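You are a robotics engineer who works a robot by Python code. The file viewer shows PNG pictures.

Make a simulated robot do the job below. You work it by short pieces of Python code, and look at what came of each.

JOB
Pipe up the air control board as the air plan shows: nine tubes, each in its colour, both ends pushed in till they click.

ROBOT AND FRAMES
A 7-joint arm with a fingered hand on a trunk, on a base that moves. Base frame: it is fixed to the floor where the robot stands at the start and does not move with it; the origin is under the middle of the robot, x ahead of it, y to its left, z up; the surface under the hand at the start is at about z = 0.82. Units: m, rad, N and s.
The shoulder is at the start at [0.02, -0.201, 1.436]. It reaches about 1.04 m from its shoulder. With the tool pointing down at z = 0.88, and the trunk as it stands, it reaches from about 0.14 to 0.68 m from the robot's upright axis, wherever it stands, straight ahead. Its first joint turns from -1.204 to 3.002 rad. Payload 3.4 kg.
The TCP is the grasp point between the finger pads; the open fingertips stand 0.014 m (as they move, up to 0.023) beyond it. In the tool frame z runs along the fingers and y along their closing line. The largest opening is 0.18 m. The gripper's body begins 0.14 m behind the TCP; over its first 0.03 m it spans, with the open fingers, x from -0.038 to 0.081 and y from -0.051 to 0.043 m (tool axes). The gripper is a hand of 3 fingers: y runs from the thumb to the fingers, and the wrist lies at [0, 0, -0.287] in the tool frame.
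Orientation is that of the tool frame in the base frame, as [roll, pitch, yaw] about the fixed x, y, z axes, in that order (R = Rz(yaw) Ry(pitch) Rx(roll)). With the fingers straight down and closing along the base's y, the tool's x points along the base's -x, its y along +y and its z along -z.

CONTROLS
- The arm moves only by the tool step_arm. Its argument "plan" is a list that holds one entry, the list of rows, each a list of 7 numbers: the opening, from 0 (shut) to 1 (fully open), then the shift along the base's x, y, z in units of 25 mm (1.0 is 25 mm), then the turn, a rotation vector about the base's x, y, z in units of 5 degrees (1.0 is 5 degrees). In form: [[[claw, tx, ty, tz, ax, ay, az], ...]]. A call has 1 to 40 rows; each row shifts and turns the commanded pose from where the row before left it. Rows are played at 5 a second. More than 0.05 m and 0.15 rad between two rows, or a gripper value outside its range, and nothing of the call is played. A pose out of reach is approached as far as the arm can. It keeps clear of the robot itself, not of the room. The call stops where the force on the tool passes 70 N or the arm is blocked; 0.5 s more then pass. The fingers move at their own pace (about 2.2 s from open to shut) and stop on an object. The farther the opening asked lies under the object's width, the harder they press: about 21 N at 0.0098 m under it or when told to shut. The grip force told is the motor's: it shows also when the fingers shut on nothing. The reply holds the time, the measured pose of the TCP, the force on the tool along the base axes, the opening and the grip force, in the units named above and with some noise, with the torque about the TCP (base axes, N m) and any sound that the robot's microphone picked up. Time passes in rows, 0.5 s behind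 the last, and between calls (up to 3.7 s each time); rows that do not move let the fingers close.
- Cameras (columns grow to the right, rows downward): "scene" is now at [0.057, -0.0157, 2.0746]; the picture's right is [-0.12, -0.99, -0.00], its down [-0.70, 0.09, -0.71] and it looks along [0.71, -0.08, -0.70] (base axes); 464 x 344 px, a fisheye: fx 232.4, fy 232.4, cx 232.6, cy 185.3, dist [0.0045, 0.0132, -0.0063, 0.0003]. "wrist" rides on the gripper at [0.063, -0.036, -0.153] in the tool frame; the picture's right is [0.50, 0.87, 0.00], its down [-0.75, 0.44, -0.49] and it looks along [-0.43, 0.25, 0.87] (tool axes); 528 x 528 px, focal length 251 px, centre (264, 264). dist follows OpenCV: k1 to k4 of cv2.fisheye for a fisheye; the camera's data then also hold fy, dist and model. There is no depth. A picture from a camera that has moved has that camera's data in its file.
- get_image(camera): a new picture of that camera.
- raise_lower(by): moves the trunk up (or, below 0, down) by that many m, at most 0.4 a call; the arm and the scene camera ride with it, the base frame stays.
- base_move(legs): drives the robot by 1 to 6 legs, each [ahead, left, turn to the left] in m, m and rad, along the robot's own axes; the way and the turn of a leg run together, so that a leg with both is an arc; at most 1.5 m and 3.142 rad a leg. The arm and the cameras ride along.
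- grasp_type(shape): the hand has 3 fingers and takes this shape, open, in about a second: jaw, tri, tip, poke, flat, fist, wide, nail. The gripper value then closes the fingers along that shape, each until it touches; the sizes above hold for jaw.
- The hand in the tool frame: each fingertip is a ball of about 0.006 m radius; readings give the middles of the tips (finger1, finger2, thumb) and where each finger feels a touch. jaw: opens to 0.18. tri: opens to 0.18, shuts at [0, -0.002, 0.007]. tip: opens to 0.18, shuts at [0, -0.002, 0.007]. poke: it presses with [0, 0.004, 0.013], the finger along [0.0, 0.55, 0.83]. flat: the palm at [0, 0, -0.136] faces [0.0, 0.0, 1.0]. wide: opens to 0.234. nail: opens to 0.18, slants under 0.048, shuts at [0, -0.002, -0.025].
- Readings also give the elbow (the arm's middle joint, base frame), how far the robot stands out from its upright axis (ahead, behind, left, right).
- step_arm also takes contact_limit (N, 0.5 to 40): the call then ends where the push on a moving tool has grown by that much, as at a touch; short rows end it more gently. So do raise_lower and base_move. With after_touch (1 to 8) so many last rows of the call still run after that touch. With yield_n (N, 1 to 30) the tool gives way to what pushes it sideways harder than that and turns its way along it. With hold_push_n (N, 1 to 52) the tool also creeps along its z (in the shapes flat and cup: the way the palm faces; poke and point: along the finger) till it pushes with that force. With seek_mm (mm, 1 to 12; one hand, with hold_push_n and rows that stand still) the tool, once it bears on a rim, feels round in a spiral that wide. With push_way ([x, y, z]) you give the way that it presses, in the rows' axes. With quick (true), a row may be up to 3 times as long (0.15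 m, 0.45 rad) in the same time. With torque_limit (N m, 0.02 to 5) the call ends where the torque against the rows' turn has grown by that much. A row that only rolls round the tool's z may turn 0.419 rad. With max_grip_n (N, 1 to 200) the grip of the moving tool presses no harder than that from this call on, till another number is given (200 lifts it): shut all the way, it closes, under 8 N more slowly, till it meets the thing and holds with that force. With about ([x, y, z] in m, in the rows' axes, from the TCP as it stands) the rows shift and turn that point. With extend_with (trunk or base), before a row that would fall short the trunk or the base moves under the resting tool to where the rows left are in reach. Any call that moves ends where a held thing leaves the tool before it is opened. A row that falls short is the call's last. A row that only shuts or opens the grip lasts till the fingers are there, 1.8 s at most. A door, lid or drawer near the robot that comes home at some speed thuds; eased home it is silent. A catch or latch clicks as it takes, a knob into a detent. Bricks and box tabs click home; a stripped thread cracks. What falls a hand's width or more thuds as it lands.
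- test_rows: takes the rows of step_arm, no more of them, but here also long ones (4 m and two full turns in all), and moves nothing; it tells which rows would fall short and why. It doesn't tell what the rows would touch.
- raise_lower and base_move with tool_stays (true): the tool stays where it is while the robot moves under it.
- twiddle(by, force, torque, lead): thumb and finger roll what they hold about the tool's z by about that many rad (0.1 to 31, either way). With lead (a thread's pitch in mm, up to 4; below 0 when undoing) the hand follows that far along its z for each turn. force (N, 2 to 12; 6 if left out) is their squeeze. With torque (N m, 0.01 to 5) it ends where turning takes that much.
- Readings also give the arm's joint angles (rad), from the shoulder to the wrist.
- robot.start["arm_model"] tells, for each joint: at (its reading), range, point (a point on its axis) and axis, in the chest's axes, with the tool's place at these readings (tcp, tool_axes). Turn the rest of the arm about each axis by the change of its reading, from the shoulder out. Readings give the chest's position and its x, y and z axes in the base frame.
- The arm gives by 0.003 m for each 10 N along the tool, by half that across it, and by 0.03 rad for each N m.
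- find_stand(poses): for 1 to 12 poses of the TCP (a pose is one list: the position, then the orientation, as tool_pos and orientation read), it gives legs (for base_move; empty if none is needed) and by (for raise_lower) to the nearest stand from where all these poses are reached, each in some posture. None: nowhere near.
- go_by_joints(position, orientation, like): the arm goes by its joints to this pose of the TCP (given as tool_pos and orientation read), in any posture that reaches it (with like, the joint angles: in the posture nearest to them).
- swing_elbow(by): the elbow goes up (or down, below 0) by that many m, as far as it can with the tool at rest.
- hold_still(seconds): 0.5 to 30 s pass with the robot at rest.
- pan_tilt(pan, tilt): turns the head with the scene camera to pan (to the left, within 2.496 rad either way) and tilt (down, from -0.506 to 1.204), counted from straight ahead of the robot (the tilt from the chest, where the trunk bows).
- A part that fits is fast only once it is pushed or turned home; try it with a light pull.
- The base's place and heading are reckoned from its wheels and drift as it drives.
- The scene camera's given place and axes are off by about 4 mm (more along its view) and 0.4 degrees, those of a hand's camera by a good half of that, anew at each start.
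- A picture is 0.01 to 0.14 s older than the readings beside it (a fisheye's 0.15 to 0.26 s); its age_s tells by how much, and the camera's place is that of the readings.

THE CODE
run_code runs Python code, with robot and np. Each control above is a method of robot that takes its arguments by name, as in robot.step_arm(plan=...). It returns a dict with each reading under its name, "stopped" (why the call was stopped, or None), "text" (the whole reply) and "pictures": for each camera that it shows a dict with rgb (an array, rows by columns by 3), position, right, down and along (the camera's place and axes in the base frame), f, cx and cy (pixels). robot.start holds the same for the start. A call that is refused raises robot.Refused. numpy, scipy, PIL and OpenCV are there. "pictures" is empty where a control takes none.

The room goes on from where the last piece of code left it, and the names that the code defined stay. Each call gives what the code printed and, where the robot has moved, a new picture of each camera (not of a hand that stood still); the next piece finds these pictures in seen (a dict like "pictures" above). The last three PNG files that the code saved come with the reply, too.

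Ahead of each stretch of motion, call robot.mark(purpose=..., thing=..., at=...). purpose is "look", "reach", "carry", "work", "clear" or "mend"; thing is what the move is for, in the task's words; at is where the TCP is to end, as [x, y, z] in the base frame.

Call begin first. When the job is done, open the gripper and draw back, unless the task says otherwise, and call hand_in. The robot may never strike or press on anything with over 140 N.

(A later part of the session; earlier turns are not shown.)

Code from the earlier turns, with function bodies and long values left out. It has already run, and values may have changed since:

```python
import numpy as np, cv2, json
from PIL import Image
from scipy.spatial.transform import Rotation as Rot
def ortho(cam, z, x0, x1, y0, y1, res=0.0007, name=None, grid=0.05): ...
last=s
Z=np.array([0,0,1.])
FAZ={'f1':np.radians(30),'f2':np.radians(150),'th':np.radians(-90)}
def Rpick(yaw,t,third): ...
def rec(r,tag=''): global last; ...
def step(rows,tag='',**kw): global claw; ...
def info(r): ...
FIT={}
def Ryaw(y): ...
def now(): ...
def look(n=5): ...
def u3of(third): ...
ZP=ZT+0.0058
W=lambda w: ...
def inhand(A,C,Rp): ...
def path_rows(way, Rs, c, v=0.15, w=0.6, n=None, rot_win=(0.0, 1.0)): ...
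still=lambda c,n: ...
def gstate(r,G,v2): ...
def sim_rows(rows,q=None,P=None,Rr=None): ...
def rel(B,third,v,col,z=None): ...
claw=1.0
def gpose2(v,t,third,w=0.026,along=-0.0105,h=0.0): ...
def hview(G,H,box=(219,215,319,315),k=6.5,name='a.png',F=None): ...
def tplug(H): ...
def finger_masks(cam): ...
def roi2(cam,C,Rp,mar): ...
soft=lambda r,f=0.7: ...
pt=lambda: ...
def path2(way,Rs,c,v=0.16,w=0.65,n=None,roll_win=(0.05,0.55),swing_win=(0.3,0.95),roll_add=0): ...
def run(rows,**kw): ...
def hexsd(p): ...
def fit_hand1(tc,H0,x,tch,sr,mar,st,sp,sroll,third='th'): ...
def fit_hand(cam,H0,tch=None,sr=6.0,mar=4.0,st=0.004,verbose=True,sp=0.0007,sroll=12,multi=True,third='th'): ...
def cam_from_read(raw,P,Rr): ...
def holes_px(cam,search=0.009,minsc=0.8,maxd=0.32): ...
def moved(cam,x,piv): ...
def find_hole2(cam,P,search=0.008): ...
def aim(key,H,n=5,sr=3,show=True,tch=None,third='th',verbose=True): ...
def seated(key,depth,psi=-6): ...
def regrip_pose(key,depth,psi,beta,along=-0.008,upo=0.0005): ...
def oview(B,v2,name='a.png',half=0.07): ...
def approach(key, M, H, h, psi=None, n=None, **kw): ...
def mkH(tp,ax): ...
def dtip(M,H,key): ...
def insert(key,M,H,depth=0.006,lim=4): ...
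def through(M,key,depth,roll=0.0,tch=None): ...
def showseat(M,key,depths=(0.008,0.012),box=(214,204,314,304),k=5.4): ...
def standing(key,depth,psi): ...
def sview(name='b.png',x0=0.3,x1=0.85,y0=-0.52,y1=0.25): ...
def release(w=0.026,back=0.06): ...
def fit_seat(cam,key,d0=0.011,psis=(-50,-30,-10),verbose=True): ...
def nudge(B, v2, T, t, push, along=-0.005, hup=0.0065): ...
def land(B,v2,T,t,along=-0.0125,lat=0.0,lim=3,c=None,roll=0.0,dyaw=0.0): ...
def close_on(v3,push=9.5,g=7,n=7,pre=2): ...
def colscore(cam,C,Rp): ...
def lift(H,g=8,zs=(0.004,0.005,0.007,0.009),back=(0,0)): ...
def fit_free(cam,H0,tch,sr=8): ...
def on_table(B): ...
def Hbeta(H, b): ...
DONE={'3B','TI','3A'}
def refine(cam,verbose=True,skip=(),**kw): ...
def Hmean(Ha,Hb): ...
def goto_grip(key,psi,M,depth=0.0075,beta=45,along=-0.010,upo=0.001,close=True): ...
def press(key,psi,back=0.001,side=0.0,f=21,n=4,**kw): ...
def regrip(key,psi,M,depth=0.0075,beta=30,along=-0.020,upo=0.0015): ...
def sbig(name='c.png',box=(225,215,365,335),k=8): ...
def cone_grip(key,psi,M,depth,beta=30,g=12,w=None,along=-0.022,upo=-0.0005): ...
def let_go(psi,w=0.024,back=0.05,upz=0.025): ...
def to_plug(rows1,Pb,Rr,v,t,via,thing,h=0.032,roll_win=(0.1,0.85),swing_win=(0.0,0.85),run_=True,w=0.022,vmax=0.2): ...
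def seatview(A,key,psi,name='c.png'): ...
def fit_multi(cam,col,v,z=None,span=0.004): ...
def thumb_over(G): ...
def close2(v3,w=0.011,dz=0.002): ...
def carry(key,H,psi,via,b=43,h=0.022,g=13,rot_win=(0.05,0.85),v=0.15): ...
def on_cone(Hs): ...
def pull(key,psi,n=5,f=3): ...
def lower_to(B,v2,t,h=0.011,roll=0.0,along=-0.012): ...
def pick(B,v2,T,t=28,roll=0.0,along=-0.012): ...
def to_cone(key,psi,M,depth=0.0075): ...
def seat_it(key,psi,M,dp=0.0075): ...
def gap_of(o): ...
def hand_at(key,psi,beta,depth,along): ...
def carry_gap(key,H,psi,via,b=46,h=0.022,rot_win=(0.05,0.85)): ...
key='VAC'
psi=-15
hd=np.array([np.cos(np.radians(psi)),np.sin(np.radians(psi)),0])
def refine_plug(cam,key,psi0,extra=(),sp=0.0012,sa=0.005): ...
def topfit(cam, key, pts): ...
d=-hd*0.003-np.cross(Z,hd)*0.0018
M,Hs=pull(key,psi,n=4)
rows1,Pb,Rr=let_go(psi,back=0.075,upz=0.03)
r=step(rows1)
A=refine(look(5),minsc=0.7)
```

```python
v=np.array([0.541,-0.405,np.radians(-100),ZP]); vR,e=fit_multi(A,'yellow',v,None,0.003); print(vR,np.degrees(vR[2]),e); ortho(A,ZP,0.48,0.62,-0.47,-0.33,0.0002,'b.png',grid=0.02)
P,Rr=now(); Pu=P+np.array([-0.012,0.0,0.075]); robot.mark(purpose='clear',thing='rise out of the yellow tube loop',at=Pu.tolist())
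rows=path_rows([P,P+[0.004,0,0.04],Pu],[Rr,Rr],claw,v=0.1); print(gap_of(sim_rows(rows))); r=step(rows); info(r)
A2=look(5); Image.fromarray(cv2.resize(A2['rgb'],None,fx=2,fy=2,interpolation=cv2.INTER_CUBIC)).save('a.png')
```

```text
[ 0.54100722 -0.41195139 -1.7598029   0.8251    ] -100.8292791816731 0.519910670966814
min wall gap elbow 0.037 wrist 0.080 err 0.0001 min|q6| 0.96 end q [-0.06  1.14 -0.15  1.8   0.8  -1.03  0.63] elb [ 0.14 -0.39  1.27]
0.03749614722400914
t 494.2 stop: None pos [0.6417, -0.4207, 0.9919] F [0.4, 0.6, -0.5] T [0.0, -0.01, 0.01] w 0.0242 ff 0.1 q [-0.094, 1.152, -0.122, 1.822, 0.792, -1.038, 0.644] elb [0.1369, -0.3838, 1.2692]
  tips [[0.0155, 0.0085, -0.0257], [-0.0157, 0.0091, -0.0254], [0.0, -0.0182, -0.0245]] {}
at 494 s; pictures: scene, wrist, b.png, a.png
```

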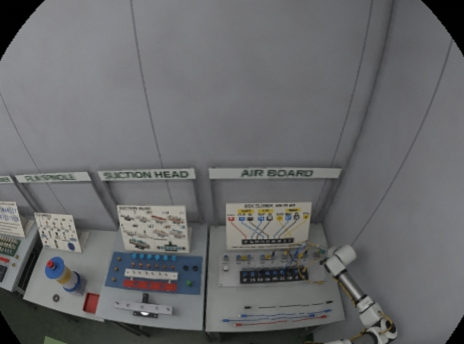

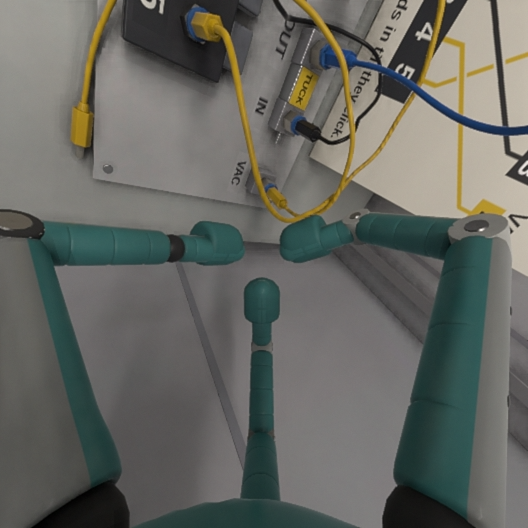

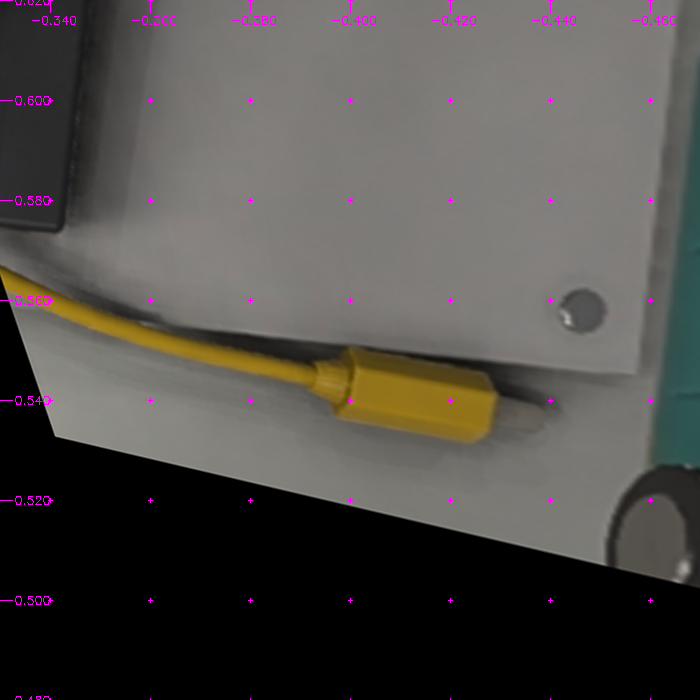

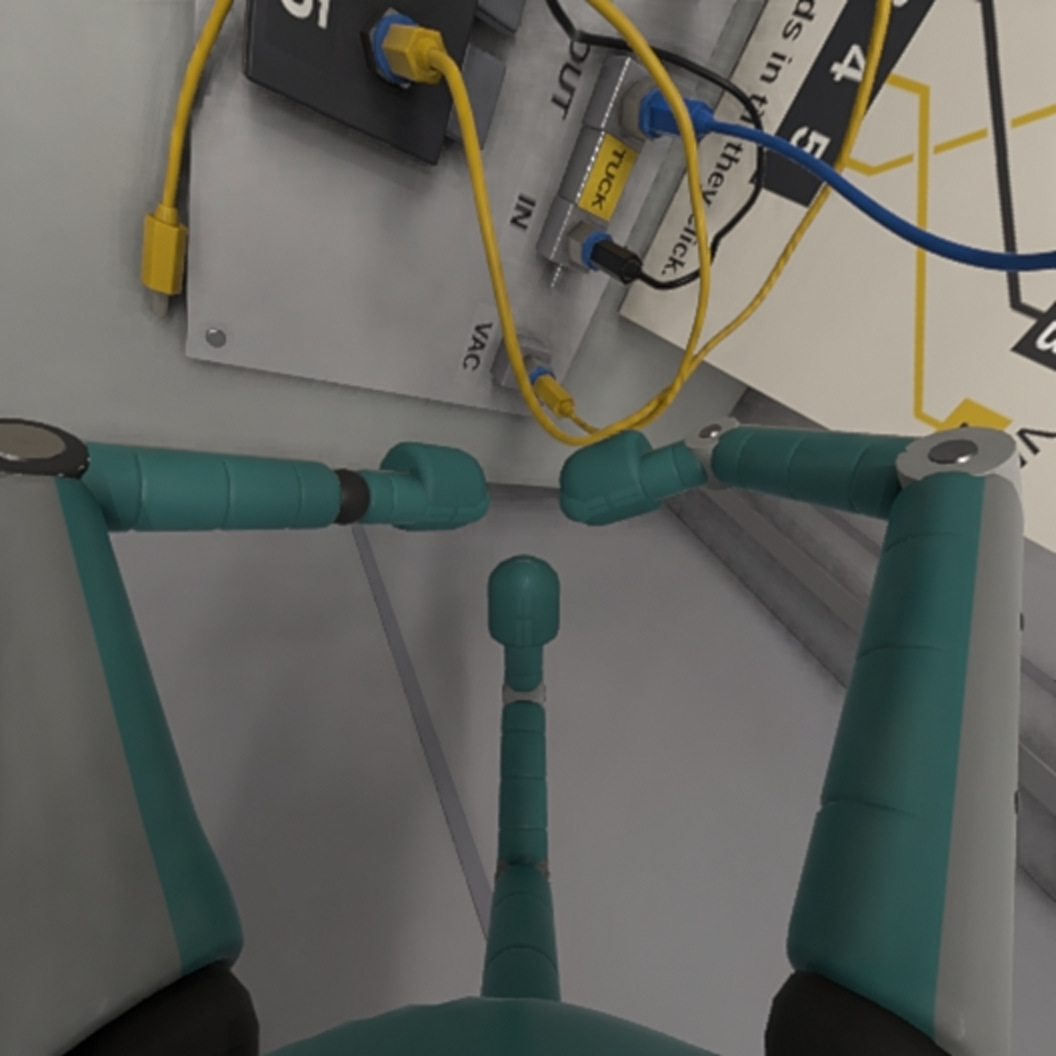

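```python
v=vR.copy(); a=np.array([np.cos(v[2]),np.sin(v[2]),0]); b=np.cross(Z,a)
wN=0.076; Rn=Rot.from_rotvec(a*np.radians(-4)).as_matrix()@Rpick(v[2]-np.radians(8),11,'th'); tipsN=np.array([u3of(f)*(wN/2+0.0062)+Z*0.007 for f in FAZ])
tgt=v[[0,1,3]]-a*0.003+b*0.0112; tgt[2]=0.8352; Pn=tgt-Rn@tipsN[1]; print(np.round(Pn+tipsN@Rn.T,3))
def plan_n():
    P,Rr=now(); rows=path2([P,np.array([0.56,-0.415,0.99]),Pn+[0,0,0.08],Pn+[0,0,0.022]],[Rr,Rn],W(wN),v=0.15,w=0.7,roll_win=(0.1,0.9),swing_win=(0.0,0.8))
    for i in range(3): rows[i][0]=claw
    return rows
rows=plan_n(); g=gap_of(sim_rows(rows)); print(len(rows),g)
robot.mark(purpose='reach',thing='free plug of the second yellow tube',at=Pn.tolist())
if g<0.04:
    r=rec(robot.swing_elbow(by=-0.10),''); info(r); rows=plan_n(); g=gap_of(sim_rows(rows)); print(g)
t_=robot.test_rows(plan=[rows])['text']; print(t_[:60])
if g>0.035 and t_.startswith('every row'):
    r=step(rows); info(r); B=look(6); v2,T=rel(B,'th',v,None); oview(B,v2,'b.png'); hview(B,inhand(B,v2[[0,1,3]],Ryaw(v2[2])),box=(164,200,364,400),k=2.7)
```

```text
[[ 0.48  -0.386  0.84 ]
 [ 0.553 -0.411  0.835]
 [ 0.496 -0.461  0.851]]
min wall gap elbow 0.023 wrist 0.081 err 0.0001 min|q6| 1.06 end q [ 0.32  1.12 -0.69  1.57  1.   -1.44 -0.93] elb [ 0.2  -0.38  1.26]
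18 0.023098200417407858
t 495.7 stop: None pos [0.6417, -0.4205, 0.9917] F [0.9, -0.1, 0.1] T [0.0, 0.0, 0.04] w 0.0242 ff 0.1 q [-0.012, 0.806, 0.126, 1.798, 0.648, -1.309, 0.344] elb [0.146, -0.3134, 1.17]
  tips [[0.0155, 0.0085, -0.0257], [-0.0157, 0.0091, -0.0254], [0.0, -0.0182, -0.0245]] {}
min wall gap elbow 0.054 wrist 0.080 err 0.0002 min|q6| 1.33 end q [ 0.23  1.04 -0.5   1.56  0.91 -1.52 -0.99] elb [ 0.19 -0.36  1.24]
0.053936542213480945
every row is in reach
fingertips at the last pose, as now be
t 499.7 stop: None pos [0.5111, -0.418, 0.8696] F [-0.1, 0.0, 0.7] T [0.0, -0.02, -0.04] w 0.0759 ff 0.1 q [0.202, 1.049, -0.492, 1.587, 0.904, -1.52, -0.974] elb [0.1901, -0.3597, 1.2401]
  tips [[0.0378, 0.0217, 0.0076], [-0.0384, 0.0222, 0.0067], [0.0004, -0.0442, 0.0071]] {}
plug [ 0.5417 -0.4114] -101.1 e 0.54 tips(al,lat,up) mm [[-12.5, -64.2, 35.3], [-3.1, 11.3, 31.1], [56.4, -34.8, 46.6]]
at 500 s; pictures: scene, wrist, b.png, a.png
```

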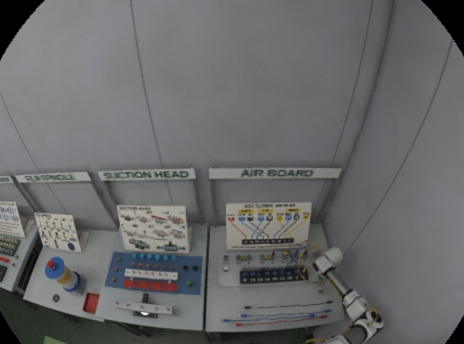

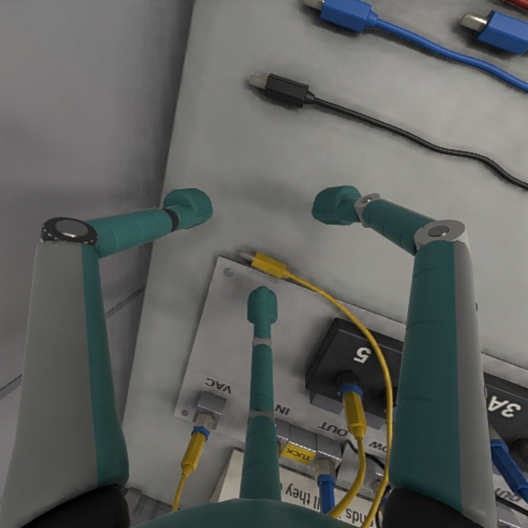

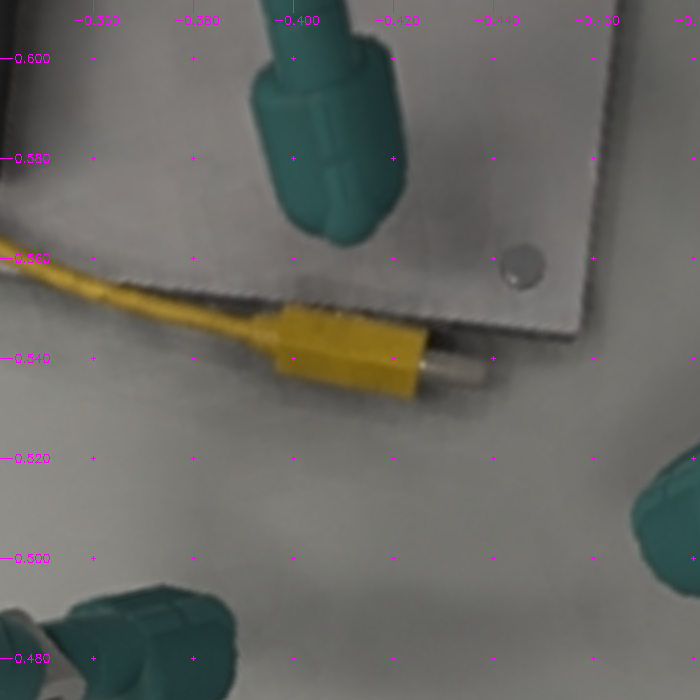

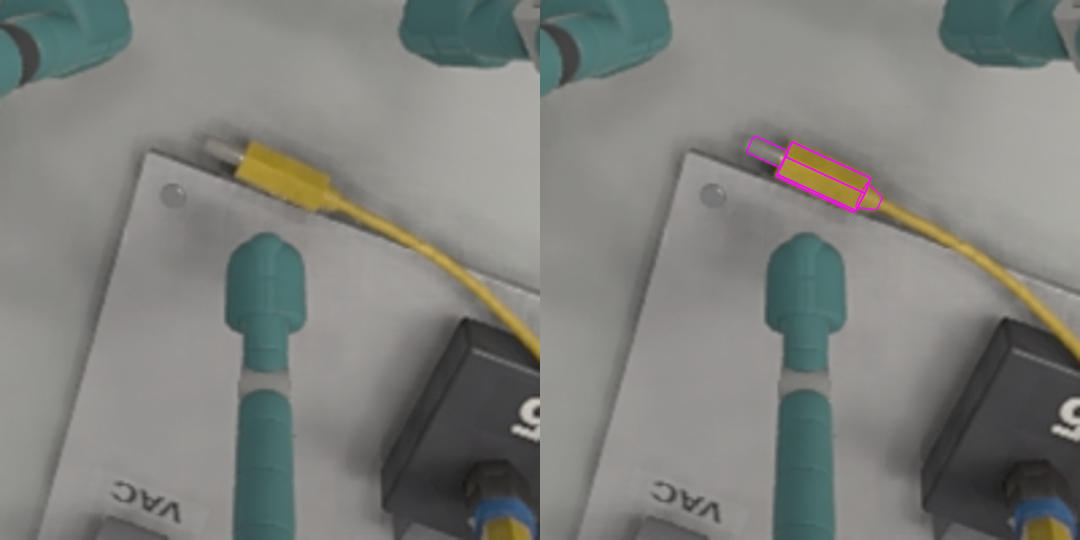

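```python
a=np.array([np.cos(v2[2]),np.sin(v2[2]),0]); b=np.cross(Z,a)
d=a*(-0.002-T[1,0])+b*(0.0112-T[1,1])+Z*(0.0101-T[1,2]); s=-b*0.062
robot.mark(purpose='work',thing='slide the yellow plug away from the board edge to make room for the fingers',at=(now()[0]+d+s).tolist())
wl=[0.6,0.4,0,0,0]; rows=[[claw,d[0]*wl[i]/0.025,d[1]*wl[i]/0.025,d[2]/5/0.025,0,0,0] for i in range(5)]
dz=[0,-0.0005,-0.002,-0.002]+[0]*10; rows+=[[claw,s[0]/14/0.025,s[1]/14/0.025,z_/0.025,0,0,0] for z_ in dz]
r=step(rows,contact_limit=4.5); info(r)
v3=v2.copy(); v3[:2]-=b[:2]*0.06; v3[2]-=0.3; B=look(5); v3,T=rel(B,'th',v3,None); oview(B,v3,'b.png'); hview(B,inhand(B,v3[[0,1,3]],Ryaw(v3[2])),box=(164,200,364,400),k=2.7)
```

```text
t 503.9 stop: None pos [0.4509, -0.4059, 0.8451] F [-0.2, 0.0, 0.0] T [0.04, 0.03, 0.0] w 0.0759 ff 0.2 q [-0.035, 1.136, -0.442, 1.737, 0.906, -1.4, -0.864] elb [0.1403, -0.3778, 1.2606]
  tips [[0.0378, 0.0217, 0.0076], [-0.0384, 0.0222, 0.0067], [0.0004, -0.0442, 0.0071]] {}
plug [ 0.4827 -0.392 ] -129.1 e 0.57 tips(al,lat,up) mm [[26.4, -59.5, 9.9], [-0.5, 11.7, 5.8], [73.7, -1.4, 21.3]]
at 504 s; pictures: scene, wrist, b.png, a.png
```

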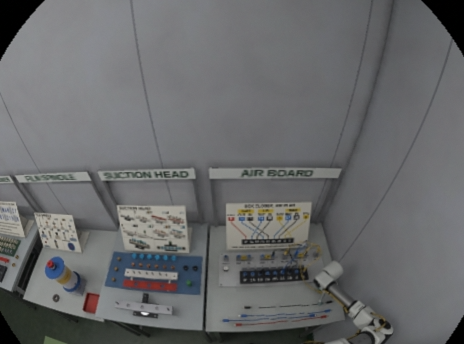

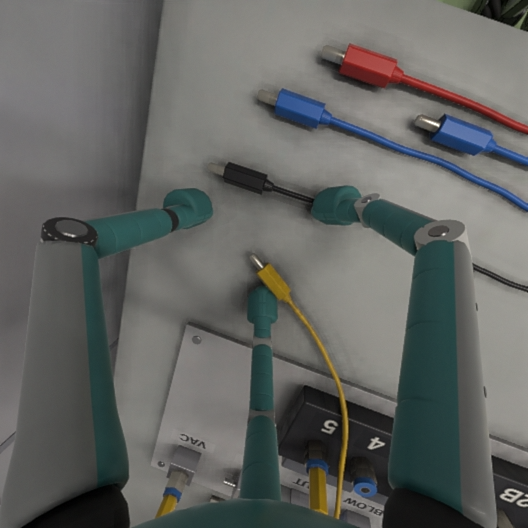

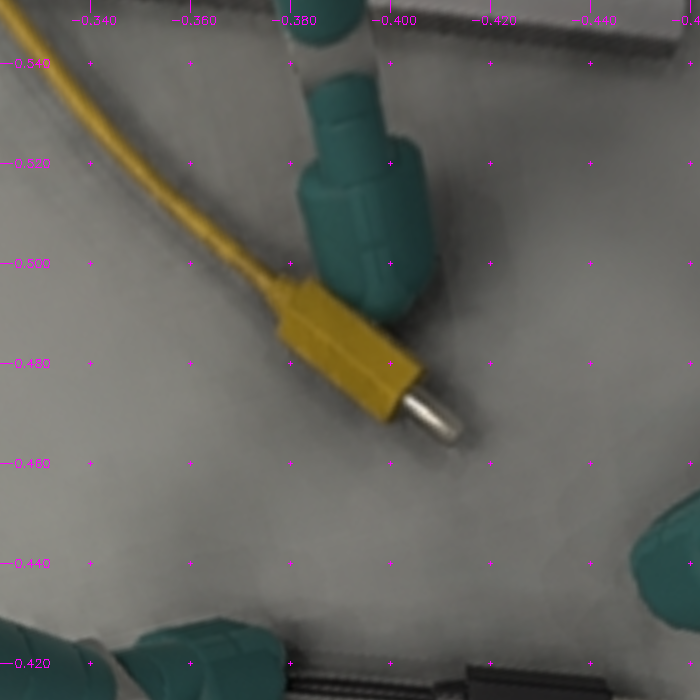

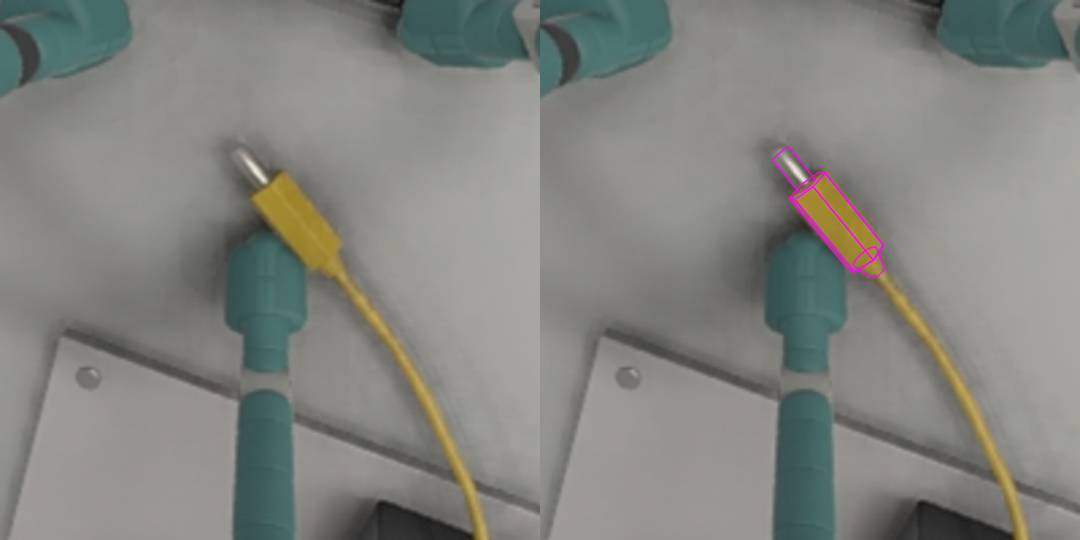

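```python
def into_pinch(B,v3,pre=None,t=28,h=0.014):
    P,Rr=B['tool']; rows0=[]
    if pre is not None: rows0=[[claw,*(pre/2/0.025),0,0,0]]*2; P=P+pre; v3=v3.copy(); v3[:2]+=pre[:2]
    Pg,Rg=gpose2(v3,t,'th',0.022,along=-0.0125,h=h)
    rv=np.degrees(Rot.from_matrix(Rg@Rr.T).as_rotvec())/5; d=Pg-P
    ws=[0.076,0.060,0.045,0.03,0.022,0.022,0.022,0.022]; wl=np.array([0.12,0.24,0.26,0.22,0.12,0.04,0,0]); wr=np.array([0,0.12,0.2,0.22,0.2,0.16,0.1,0]); zs=np.array([0.008,0.003,0,0,0,0,0,0]); zs=zs+(d[2]-zs.sum())*np.array([0,0,0,0.12,0.24,0.28,0.22,0.14])
    rows=[[W(ws[i]),d[0]*wl[i]/0.025,d[1]*wl[i]/0.025,zs[i]/0.025,*(rv*wr[i])] for i in range(8)]
    g=gap_of(sim_rows(rows0+rows)); print(g)
    if g<0.025: return None,None,None
    robot.mark(purpose='reach',thing='free plug of the tube',at=(Pg-[0,0,h]).tolist())
    r=step(rows0+rows); info(r); B=look(5); v2,T=rel(B,'th',v3,None); oview(B,v2,'b.png'); hview(B,inhand(B,v2[[0,1,3]],Ryaw(v2[2])),box=(204,200,334,330),k=4.2); return B,v2,T
B2,v2,T=into_pinch(B,v3,pre=np.array([-0.006,0.001,0]))
```

```text
min wall gap elbow 0.041 wrist 0.103 err 0.0001 min|q6| 1.39 end q [ 0.25  0.86 -0.64  1.47  0.63 -1.69 -0.53] elb [ 0.21 -0.32  1.18]
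0.04075947817267862
t 506.4 stop: None pos [0.473, -0.3965, 0.8226] F [0.3, 0.2, 0.4] T [-0.04, 0.05, 0.02] w 0.0212 ff 0.0 q [0.246, 0.871, -0.632, 1.496, 0.635, -1.705, -0.524] elb [0.2093, -0.3172, 1.1851]
  tips [[0.0148, 0.0078, -0.0253], [-0.0143, 0.0084, -0.0249], [-0.0003, -0.0172, -0.0252]] {}
plug [ 0.4797 -0.3924] -132.4 e 0.58 tips(al,lat,up) mm [[-9.6, -19.1, 16.7], [-11.5, 9.9, 16.0], [11.7, -2.8, 28.4]]
at 506 s; pictures: scene, wrist, b.png, a.png
```

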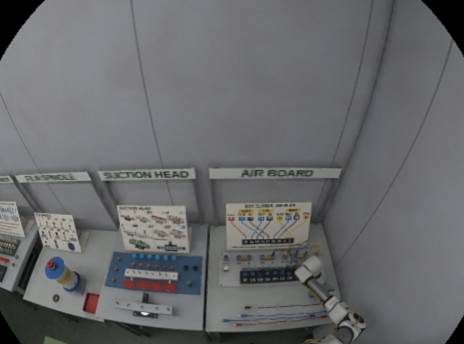

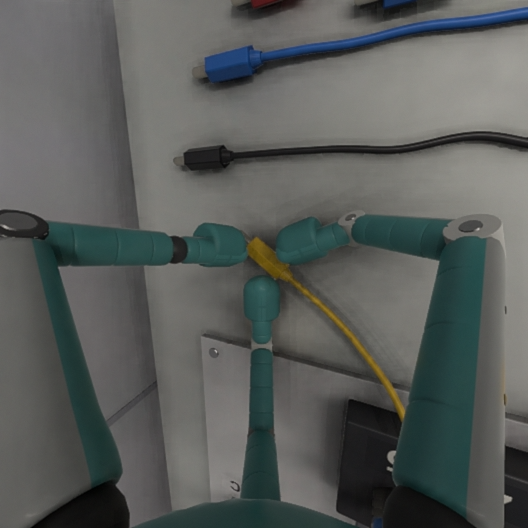

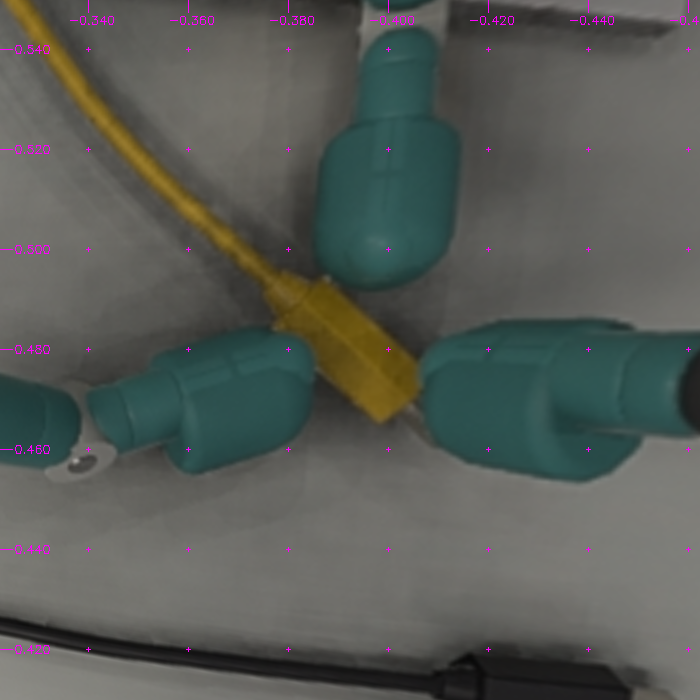

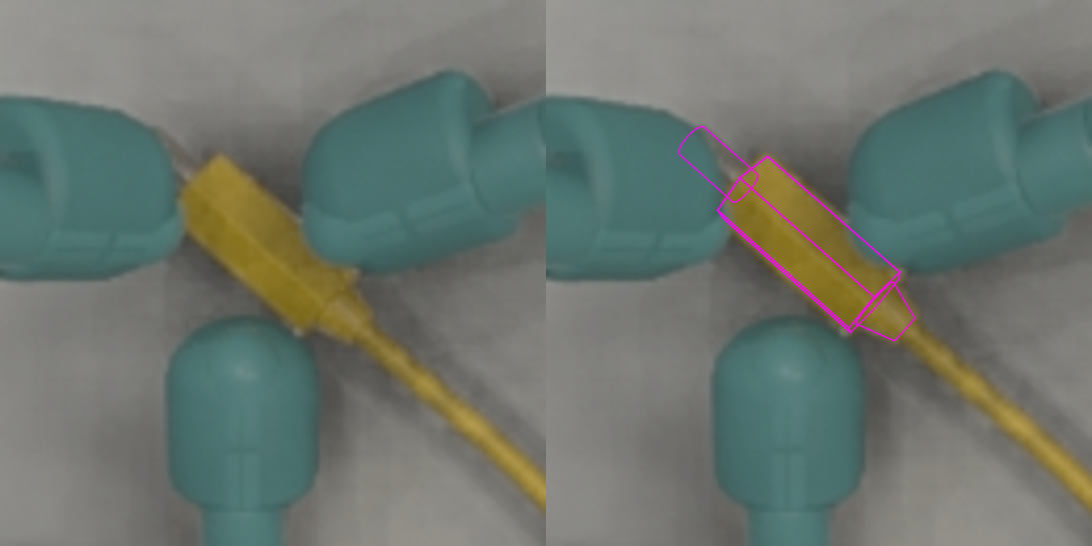

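```python
G,H,v4,T4=pick(B2,v2,T,28)
```

```text
t 508.5 stop: stopped in row 8: the force on the tool changed by as much as was asked; the commanded pose now lies on the row's line, as far along as the tool got pos [0.4771, -0.3977, 0.8098] F [-0.5, 0.0, 1.8] T [0.03, -0.03, 0.03] w 0.0214 ff 0.0 q [0.272, 0.838, -0.635, 1.417, 0.635, -1.682, -0.511] elb [0.2153, -0.3081, 1.18]
  tips [[0.0148, 0.0078, -0.0253], [-0.0149, 0.0093, -0.0247], [-0.0003, -0.0172, -0.0252]] {'touch': [[0.0205, 0.0162, -0.0204], [-0.02, 0.0166, -0.0201], None], 'stopped in row 8': "the force on the tool changed by as much as was asked; the commanded pose now lies on the row's line, as far along as the tool got"}
plug [ 0.4805 -0.3914] -135.6 e 0.68 tips(al,lat,up) mm [[-11.8, -14.0, 5.4], [-14.6, 15.6, 4.2], [9.5, 2.4, 17.0]]
dz -2.7
plug [ 0.4801 -0.39  ] -135.3 e 0.68 tips(al,lat,up) mm [[-11.2, -12.7, 2.7], [-13.8, 16.9, 1.4], [10.2, 3.6, 14.2]]
not closed
at 509 s; pictures: scene, wrist, a.png
```

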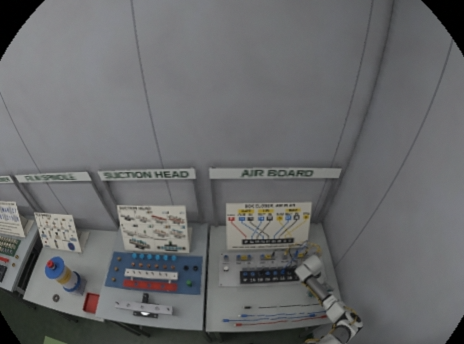

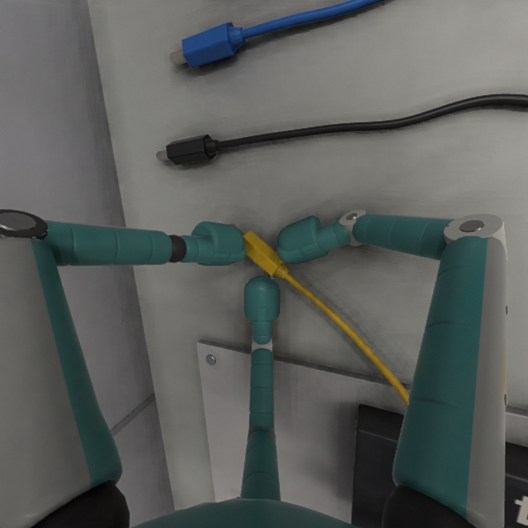

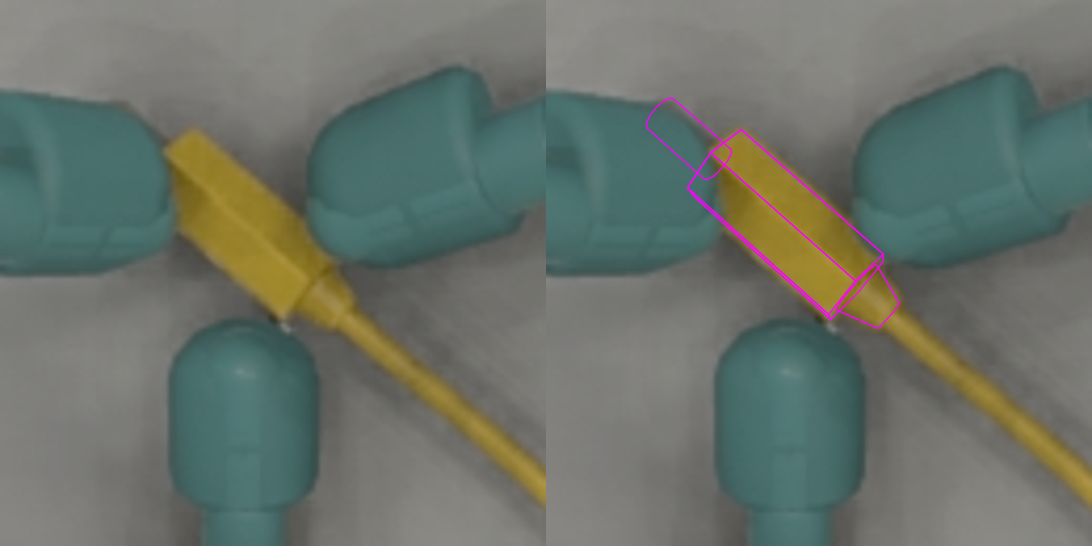

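```python
a=np.array([np.cos(v4[2]),np.sin(v4[2]),0]); b=np.cross(Z,a); d=-b*0.0018+a*0.0005
piv=G['tool'][1]@np.array([0,0.008,-0.025])
r=step([[claw,*(d/0.025),0,0,-0.7],[W(0.011),0,0,-0.002/0.025,0,0,0]]+still(W(0.011),2),max_grip_n=200,about=piv.tolist()); info(r)
G=look(5); gstate(r,G,v4); H=inhand(G,v4[[0,1,3]],Ryaw(v4[2])); thumb_over(G); hview(G,H,box=(204,200,334,330),k=4.2)
```

```text
t 510.0 stop: None pos [0.4757, -0.3978, 0.8089] F [-0.5, 0.2, 6.1] T [0.01, 0.02, 0.01] w 0.0142 ff 9.1 q [0.278, 0.826, -0.62, 1.396, 0.646, -1.698, -0.476] elb [0.2172, -0.3023, 1.1777]
  tips [[0.0115, 0.0046, -0.025], [-0.0119, 0.0055, -0.0258], [0.0002, -0.0094, -0.0284]] {'mean force': [-0.65, -0.26, 6.35], 'touch': [[0.0061, 0.0067, -0.021], [-0.0059, 0.0072, -0.0206], [-0.0006, -0.009, -0.0208]]}
  tips [[-7.6, -10.6, 5.2], [-8.7, 12.8, 5.5], [3.2, 0.6, 14.7]] touch [[-7.6, -5.2, 0.7], [-7.8, 6.8, 0.1], [6.4, 1.4, 7.8]]
thumb touch above fingers mm [7.1 7.7]
at 510 s; pictures: scene, wrist, a.png
```

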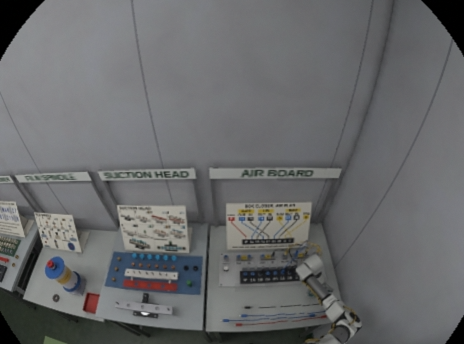

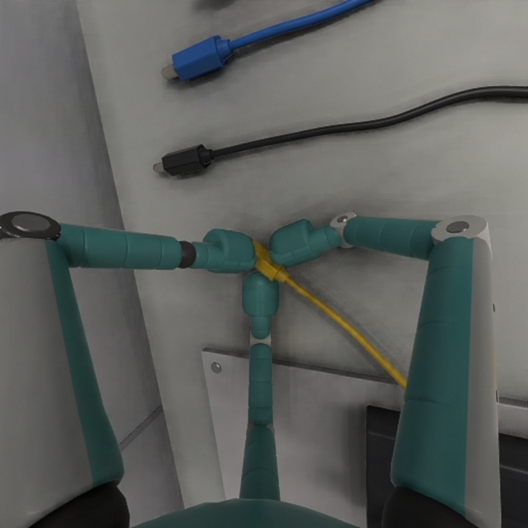

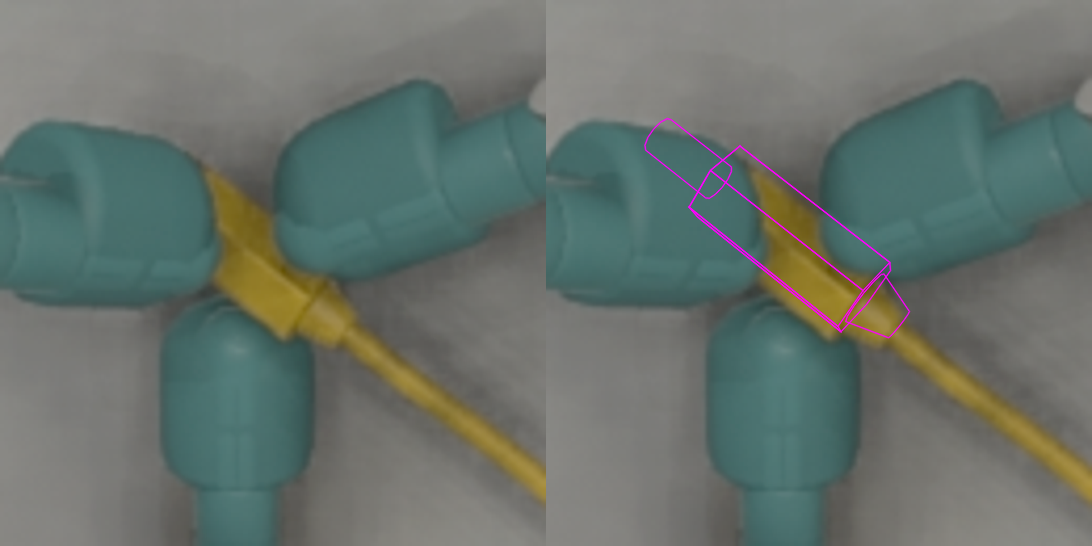

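```python
key='4'
robot.mark(purpose='carry',thing='yellow plug to port 4',at=(FIT[key]+[0,0,0.02]).tolist())
G,H=lift(H,g=9,zs=(0.004,0.007,0.010,0.013,0.014),back=(0.004,0.012))
def hand_spheres(P,Rr,rp=0.012,rt=0.005):
    S_=[]
    for f in FAZ:
        u=u3of(f); r=rt if f=='th' else rp; z0=-0.029 if f=='th' else -0.025
        ch=[(r,z0,0.006),(r+0.008,z0-0.002,0.009),(r+0.019,z0-0.005,0.009),(r+0.024,z0-0.007,0.006),(r+0.038,-0.036,0.0075),(0.070,-0.080,0.009),(0.073,-0.087,0.013),(0.04,-0.14,0.014)]
        for (x0,z0_,r0),(x1,z1,r1) in zip(ch[:-1],ch[1:]):
            for s in np.linspace(0,1,5): S_.append((f,P+Rr@(u*(x0+s*(x1-x0))+Z*(z0_+s*(z1-z0_))),r0+s*(r1-r0)))
    S_.append(('cam',P+Rr@np.array([0.063,-0.036,-0.16]),0.025)); return S_
def clear(key,psi,beta,depth,along,done):
    Pg,Rg=regrip_pose(key,depth,psi,beta,along=along,upo=0.002); best=(1,None); bt=(1,None)
    for f,p,rad in hand_spheres(Pg,Rg):
        for k,F_ in FIT.items():
            if k==key: continue
            rr=np.hypot(*(p-F_)[:2]); h=p[2]-F_[2]
            d=np.hypot(max(rr-0.0095,0),max(h,0))-rad
            if k in done:
                d=min(d,np.hypot(max(rr-0.0067,0),max(h-0.028,0))-rad,np.hypot(max(rr-0.003,0),max(h-0.034,0))-rad)
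                dt=np.hypot(rr,max(h-0.06,0))-rad-0.002
                if dt<bt[0]: bt=(dt,k+'/'+f)
            if d<best[0]: best=(d,k+'/'+f)
    return '%5.1f %-8s tube %5.1f %-8s'%(best[0]*1000,best[1],bt[0]*1000,bt[1])
def scan(key,ps=range(20,-80,-10),done=None):
    for p_ in ps: print(p_,clear(key,p_,49,0.008,-0.013,done or DONE),'|',clear(key,p_,30,0.013,-0.020,done or DONE))
scan('4')
via=[np.array([0.485,-0.35,0.95]),np.array([0.54,-0.27,0.97])]
print(carry_gap(key,H,-45,via))
```

```text
t 511.5 stop: None pos [0.477, -0.3855, 0.8552] F [0.0, 0.3, 0.0] T [0.01, 0.02, -0.01] w 0.0107 ff 8.7 q [0.267, 0.871, -0.572, 1.543, 0.682, -1.813, -0.438] elb [0.2157, -0.3163, 1.1898]
  tips [[0.0103, 0.0034, -0.0253], [-0.0108, 0.0047, -0.0253], [0.0002, -0.0072, -0.029]] {'touch': [[0.0064, 0.0047, -0.022], [-0.0062, 0.0055, -0.021], [0.0029, -0.0049, -0.0217]]}
shift [1.3 1.2 1.3] rot [6.7 9.8 0.1] e 0.56 axis [-0.017 -0.793  0.608] beta 52.5 tip [ -0.9 -22.   -1.7] touch [[-7.8, -6.7, 0.7], [-7.6, 5.7, -2.0], [0.1, -2.7, 5.9]]
20  10.6 3B/f1    tube   7.2 5/f2     |   8.4 3B/f1    tube   2.1 3B/f1   
10   7.3 3B/f1    tube   0.3 5/f2     |   6.0 3B/f1    tube  -4.9 3B/f1   
0   5.4 3B/f1    tube  -6.2 3B/f1    |   5.2 3B/f1    tube  -6.0 3B/f1   
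-10   5.2 3B/f1    tube  -7.8 5/f2     |   5.4 5/f2     tube  -4.0 5/f2    
-20   6.7 5/f2     tube  -1.2 3B/f1    |   5.7 5/f2     tube  -6.7 5/f2    
-30   9.7 5/f2     tube   5.2 3B/f1    |   7.7 5/f2     tube   0.1 5/f2    
-40  12.8 3B/f1    tube  12.4 3B/f1    |  11.0 5/f2     tube   7.4 5/f2    
-50  14.8 3B/th    tube  18.0 5/f2     |  14.6 5/f2     tube  14.5 5/f2    
-60   9.6 3B/th    tube  14.5 3B/th    |   9.3 3B/th    tube  14.0 3B/th   
-70   2.6 3B/th    tube   9.8 3B/th    |   3.7 3B/th    tube   8.4 3B/th   
min wall gap elbow 0.085 wrist 0.175 err 0.0002 min|q6| 1.14 end q [-0.1   0.38 -0.16  1.8  -0.31 -1.14  1.04] elb [ 0.11 -0.17  1.07]
0.08526130769573421
at 512 s; pictures: scene, wrist, a.png
```

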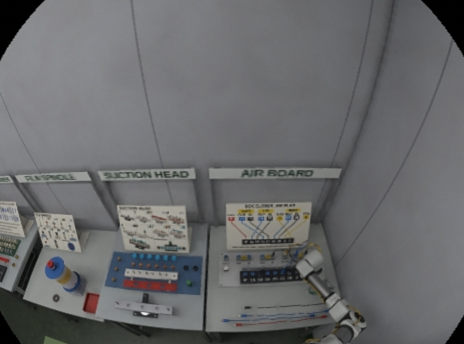

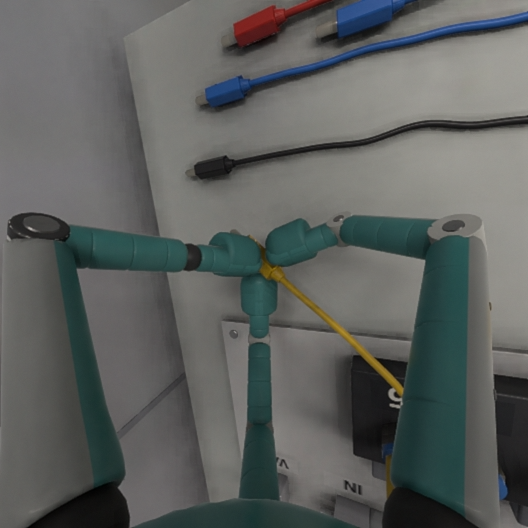

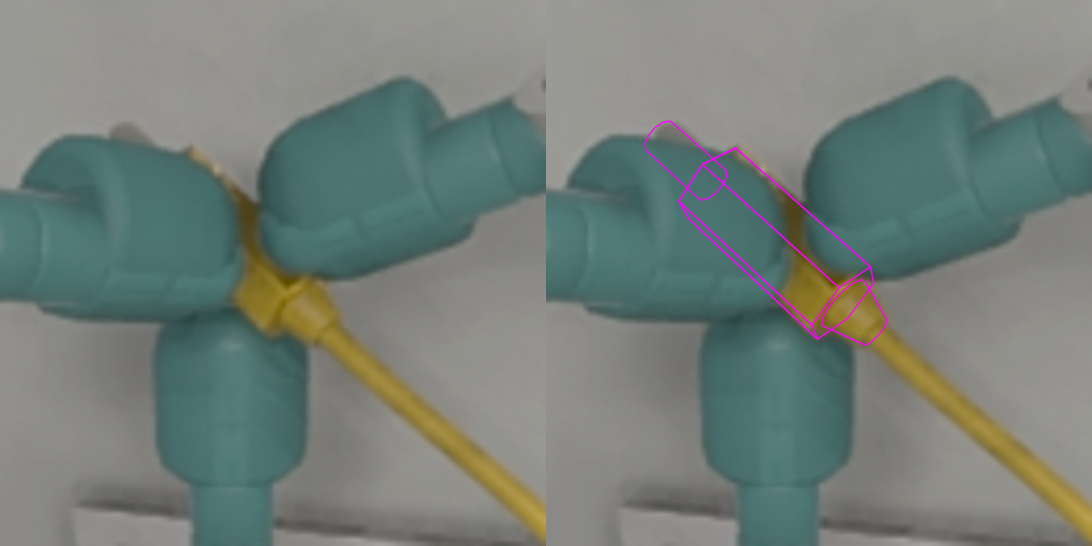

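```python
psi=-45
M,H=carry(key,H,psi,via,b=48)
```

```text
27 [ 0.636 -0.283  0.905]
min wall gap elbow 0.084 wrist 0.175 err 0.0002 min|q6| 1.10 end q [-0.12  0.36 -0.15  1.79 -0.36 -1.1   1.05] elb [ 0.11 -0.17  1.07]
every row is in reach
t 517.4 stop: None pos [0.6383, -0.281, 0.9023] F [0.7, 1.6, -0.4] T [0.0, 0.01, 0.0] w 0.0064 ff 13.1 q [-0.117, 0.349, -0.152, 1.791, -0.37, -1.105, 1.054] elb [0.1118, -0.163, 1.068]
  tips [[0.0103, 0.0032, -0.0239], [-0.0117, 0.0037, -0.0245], [-0.0006, -0.0027, -0.0298]] {'touch': [[0.0063, 0.0051, -0.0188], [-0.0063, 0.0044, -0.0195], [0.0011, -0.0018, -0.0228]]}
refine [-0.3 -0.3  0.2] [-0.07  0.05 -0.05] {'4': [-0.0, 0.1]}
shift [ 1.2 -0.5 -0.8] rot [ 3.6 -3.7 -0. ] e 0.62 axis [-0.007 -0.784  0.62 ] beta 51.6 tip [ -0.3 -21.8   0.6] touch [[-7.3, -6.5, -0.3], [-7.0, 6.1, -1.6], [-4.3, -0.1, 6.1]]
tip-F mm [ 1.9  4.6 18.1] axis tilt deg [-2.5  2.8]
at 518 s; pictures: scene, wrist, a.png
```

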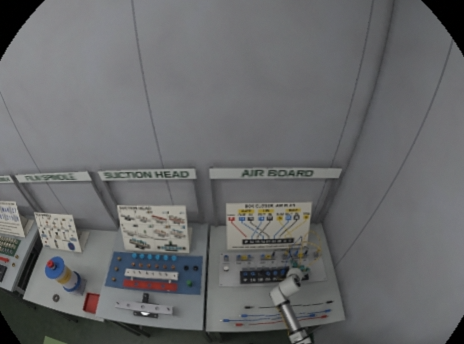

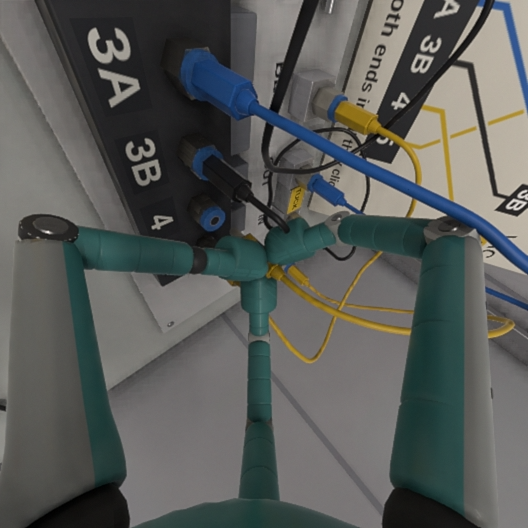

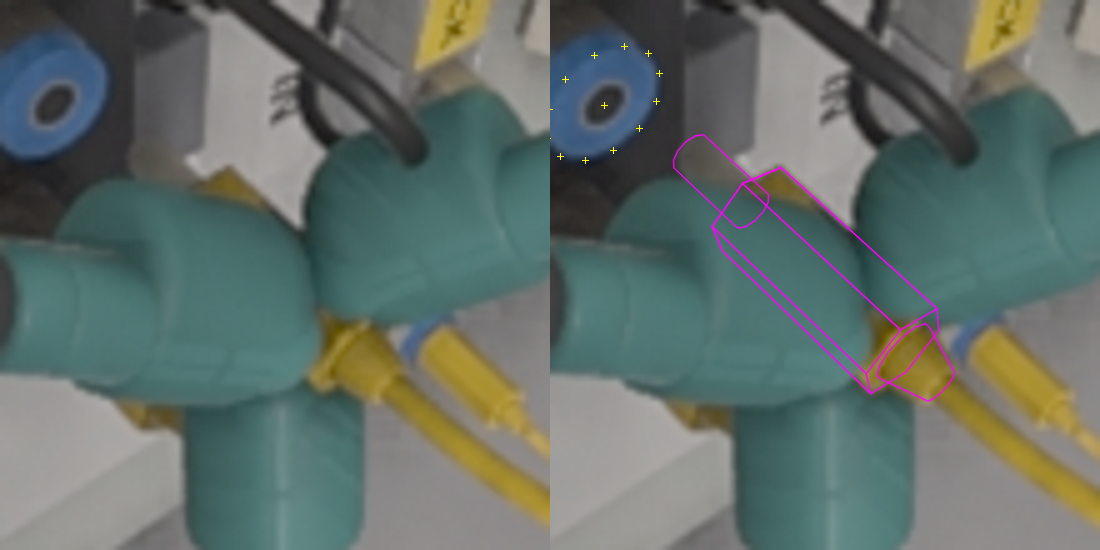

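```python
r=approach(key,M,H,0.0035); H_=H; M,H,F,d=aim(key,H,sr=3); d_=dtip(M,H_,key)
```

```text
t 518.9 stop: None pos [0.6343, -0.2852, 0.8897] F [0.3, -0.8, 1.1] T [0.04, 0.0, -0.04] w 0.0063 ff 13.3 q [-0.145, 0.328, -0.15, 1.733, -0.478, -1.012, 1.115] elb [0.0978, -0.1526, 1.066]
  tips [[0.0103, 0.0032, -0.0239], [-0.0117, 0.0037, -0.0245], [-0.0006, -0.0027, -0.0298]] {'touch': [[0.0057, 0.0047, -0.0196], [-0.0064, 0.0046, -0.0188], [0.0013, -0.0007, -0.0232]]}
refine [-0.5 -0.5  0.3] [-0.1   0.05 -0.09] {'4': [-0.0, 0.1]}
shift [ 0.1  0.2 -0.5] rot [ 0.3 -0.4  0.2] e 0.67 axis [-0.009 -0.789  0.615] beta 52.1 tip [ -0.6 -21.7   0.8] touch [[-7.5, -5.9, 1.0], [-6.8, 5.9, -1.8], [-5.4, -0.5, 6.3]]
tip-F mm [-0.7 -0.6  3.9] axis tilt deg [-0.8  0.3]
tip-F mm [-0.7 -0.2  3.9] tilt [-0.5  0.1]
at 519 s; pictures: scene, wrist, a.png
```

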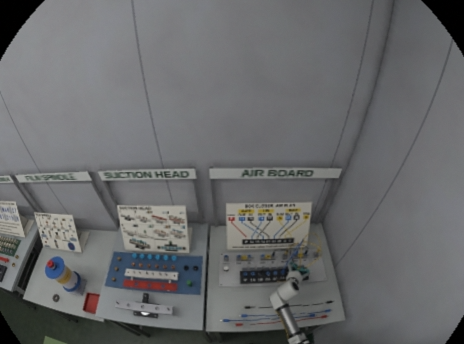

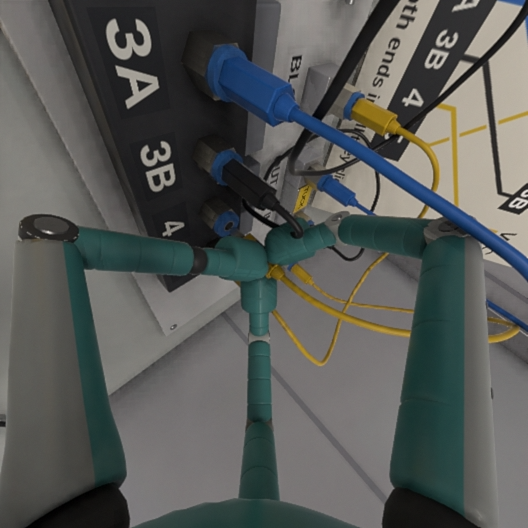

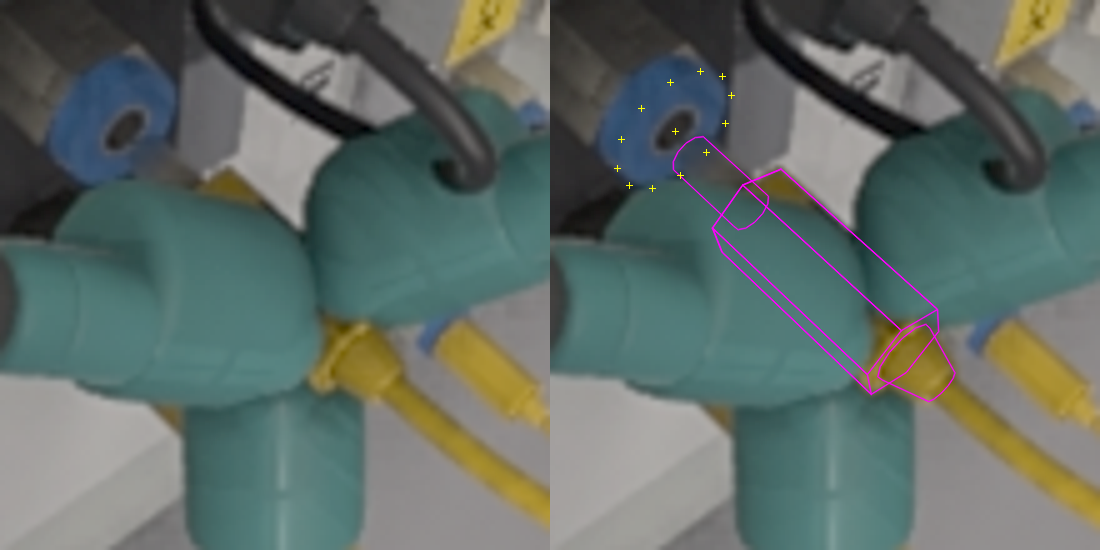

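```python
H=Hmean(H,H_); M,d=insert(key,M,H,depth=0.0115,lim=8.5)
```

```text
tip-F mm [-0.7 -0.4  3.9] tilt [-0.7  0.2]
t 520.8 stop: None pos [0.6354, -0.2854, 0.8769] F [0.6, -1.4, 6.8] T [0.09, 0.02, -0.01] w 0.006 ff 12.9 q [-0.141, 0.321, -0.148, 1.693, -0.496, -0.979, 1.133] elb [0.1027, -0.1509, 1.067]
  tips [[0.0097, 0.0049, -0.0243], [-0.0113, 0.0053, -0.0239], [-0.0004, -0.0025, -0.0308]] {'touch': [[0.0062, 0.005, -0.0185], [-0.006, 0.0061, -0.0196], [0.0017, 0.0004, -0.0238]]}
refine [0. 0. 0.] [0. 0. 0.] {}
tip-F mm [ 0.1 -0.2 -8.4] tilt [-0.5  0.2]
at 521 s; pictures: scene, wrist, a.png
```

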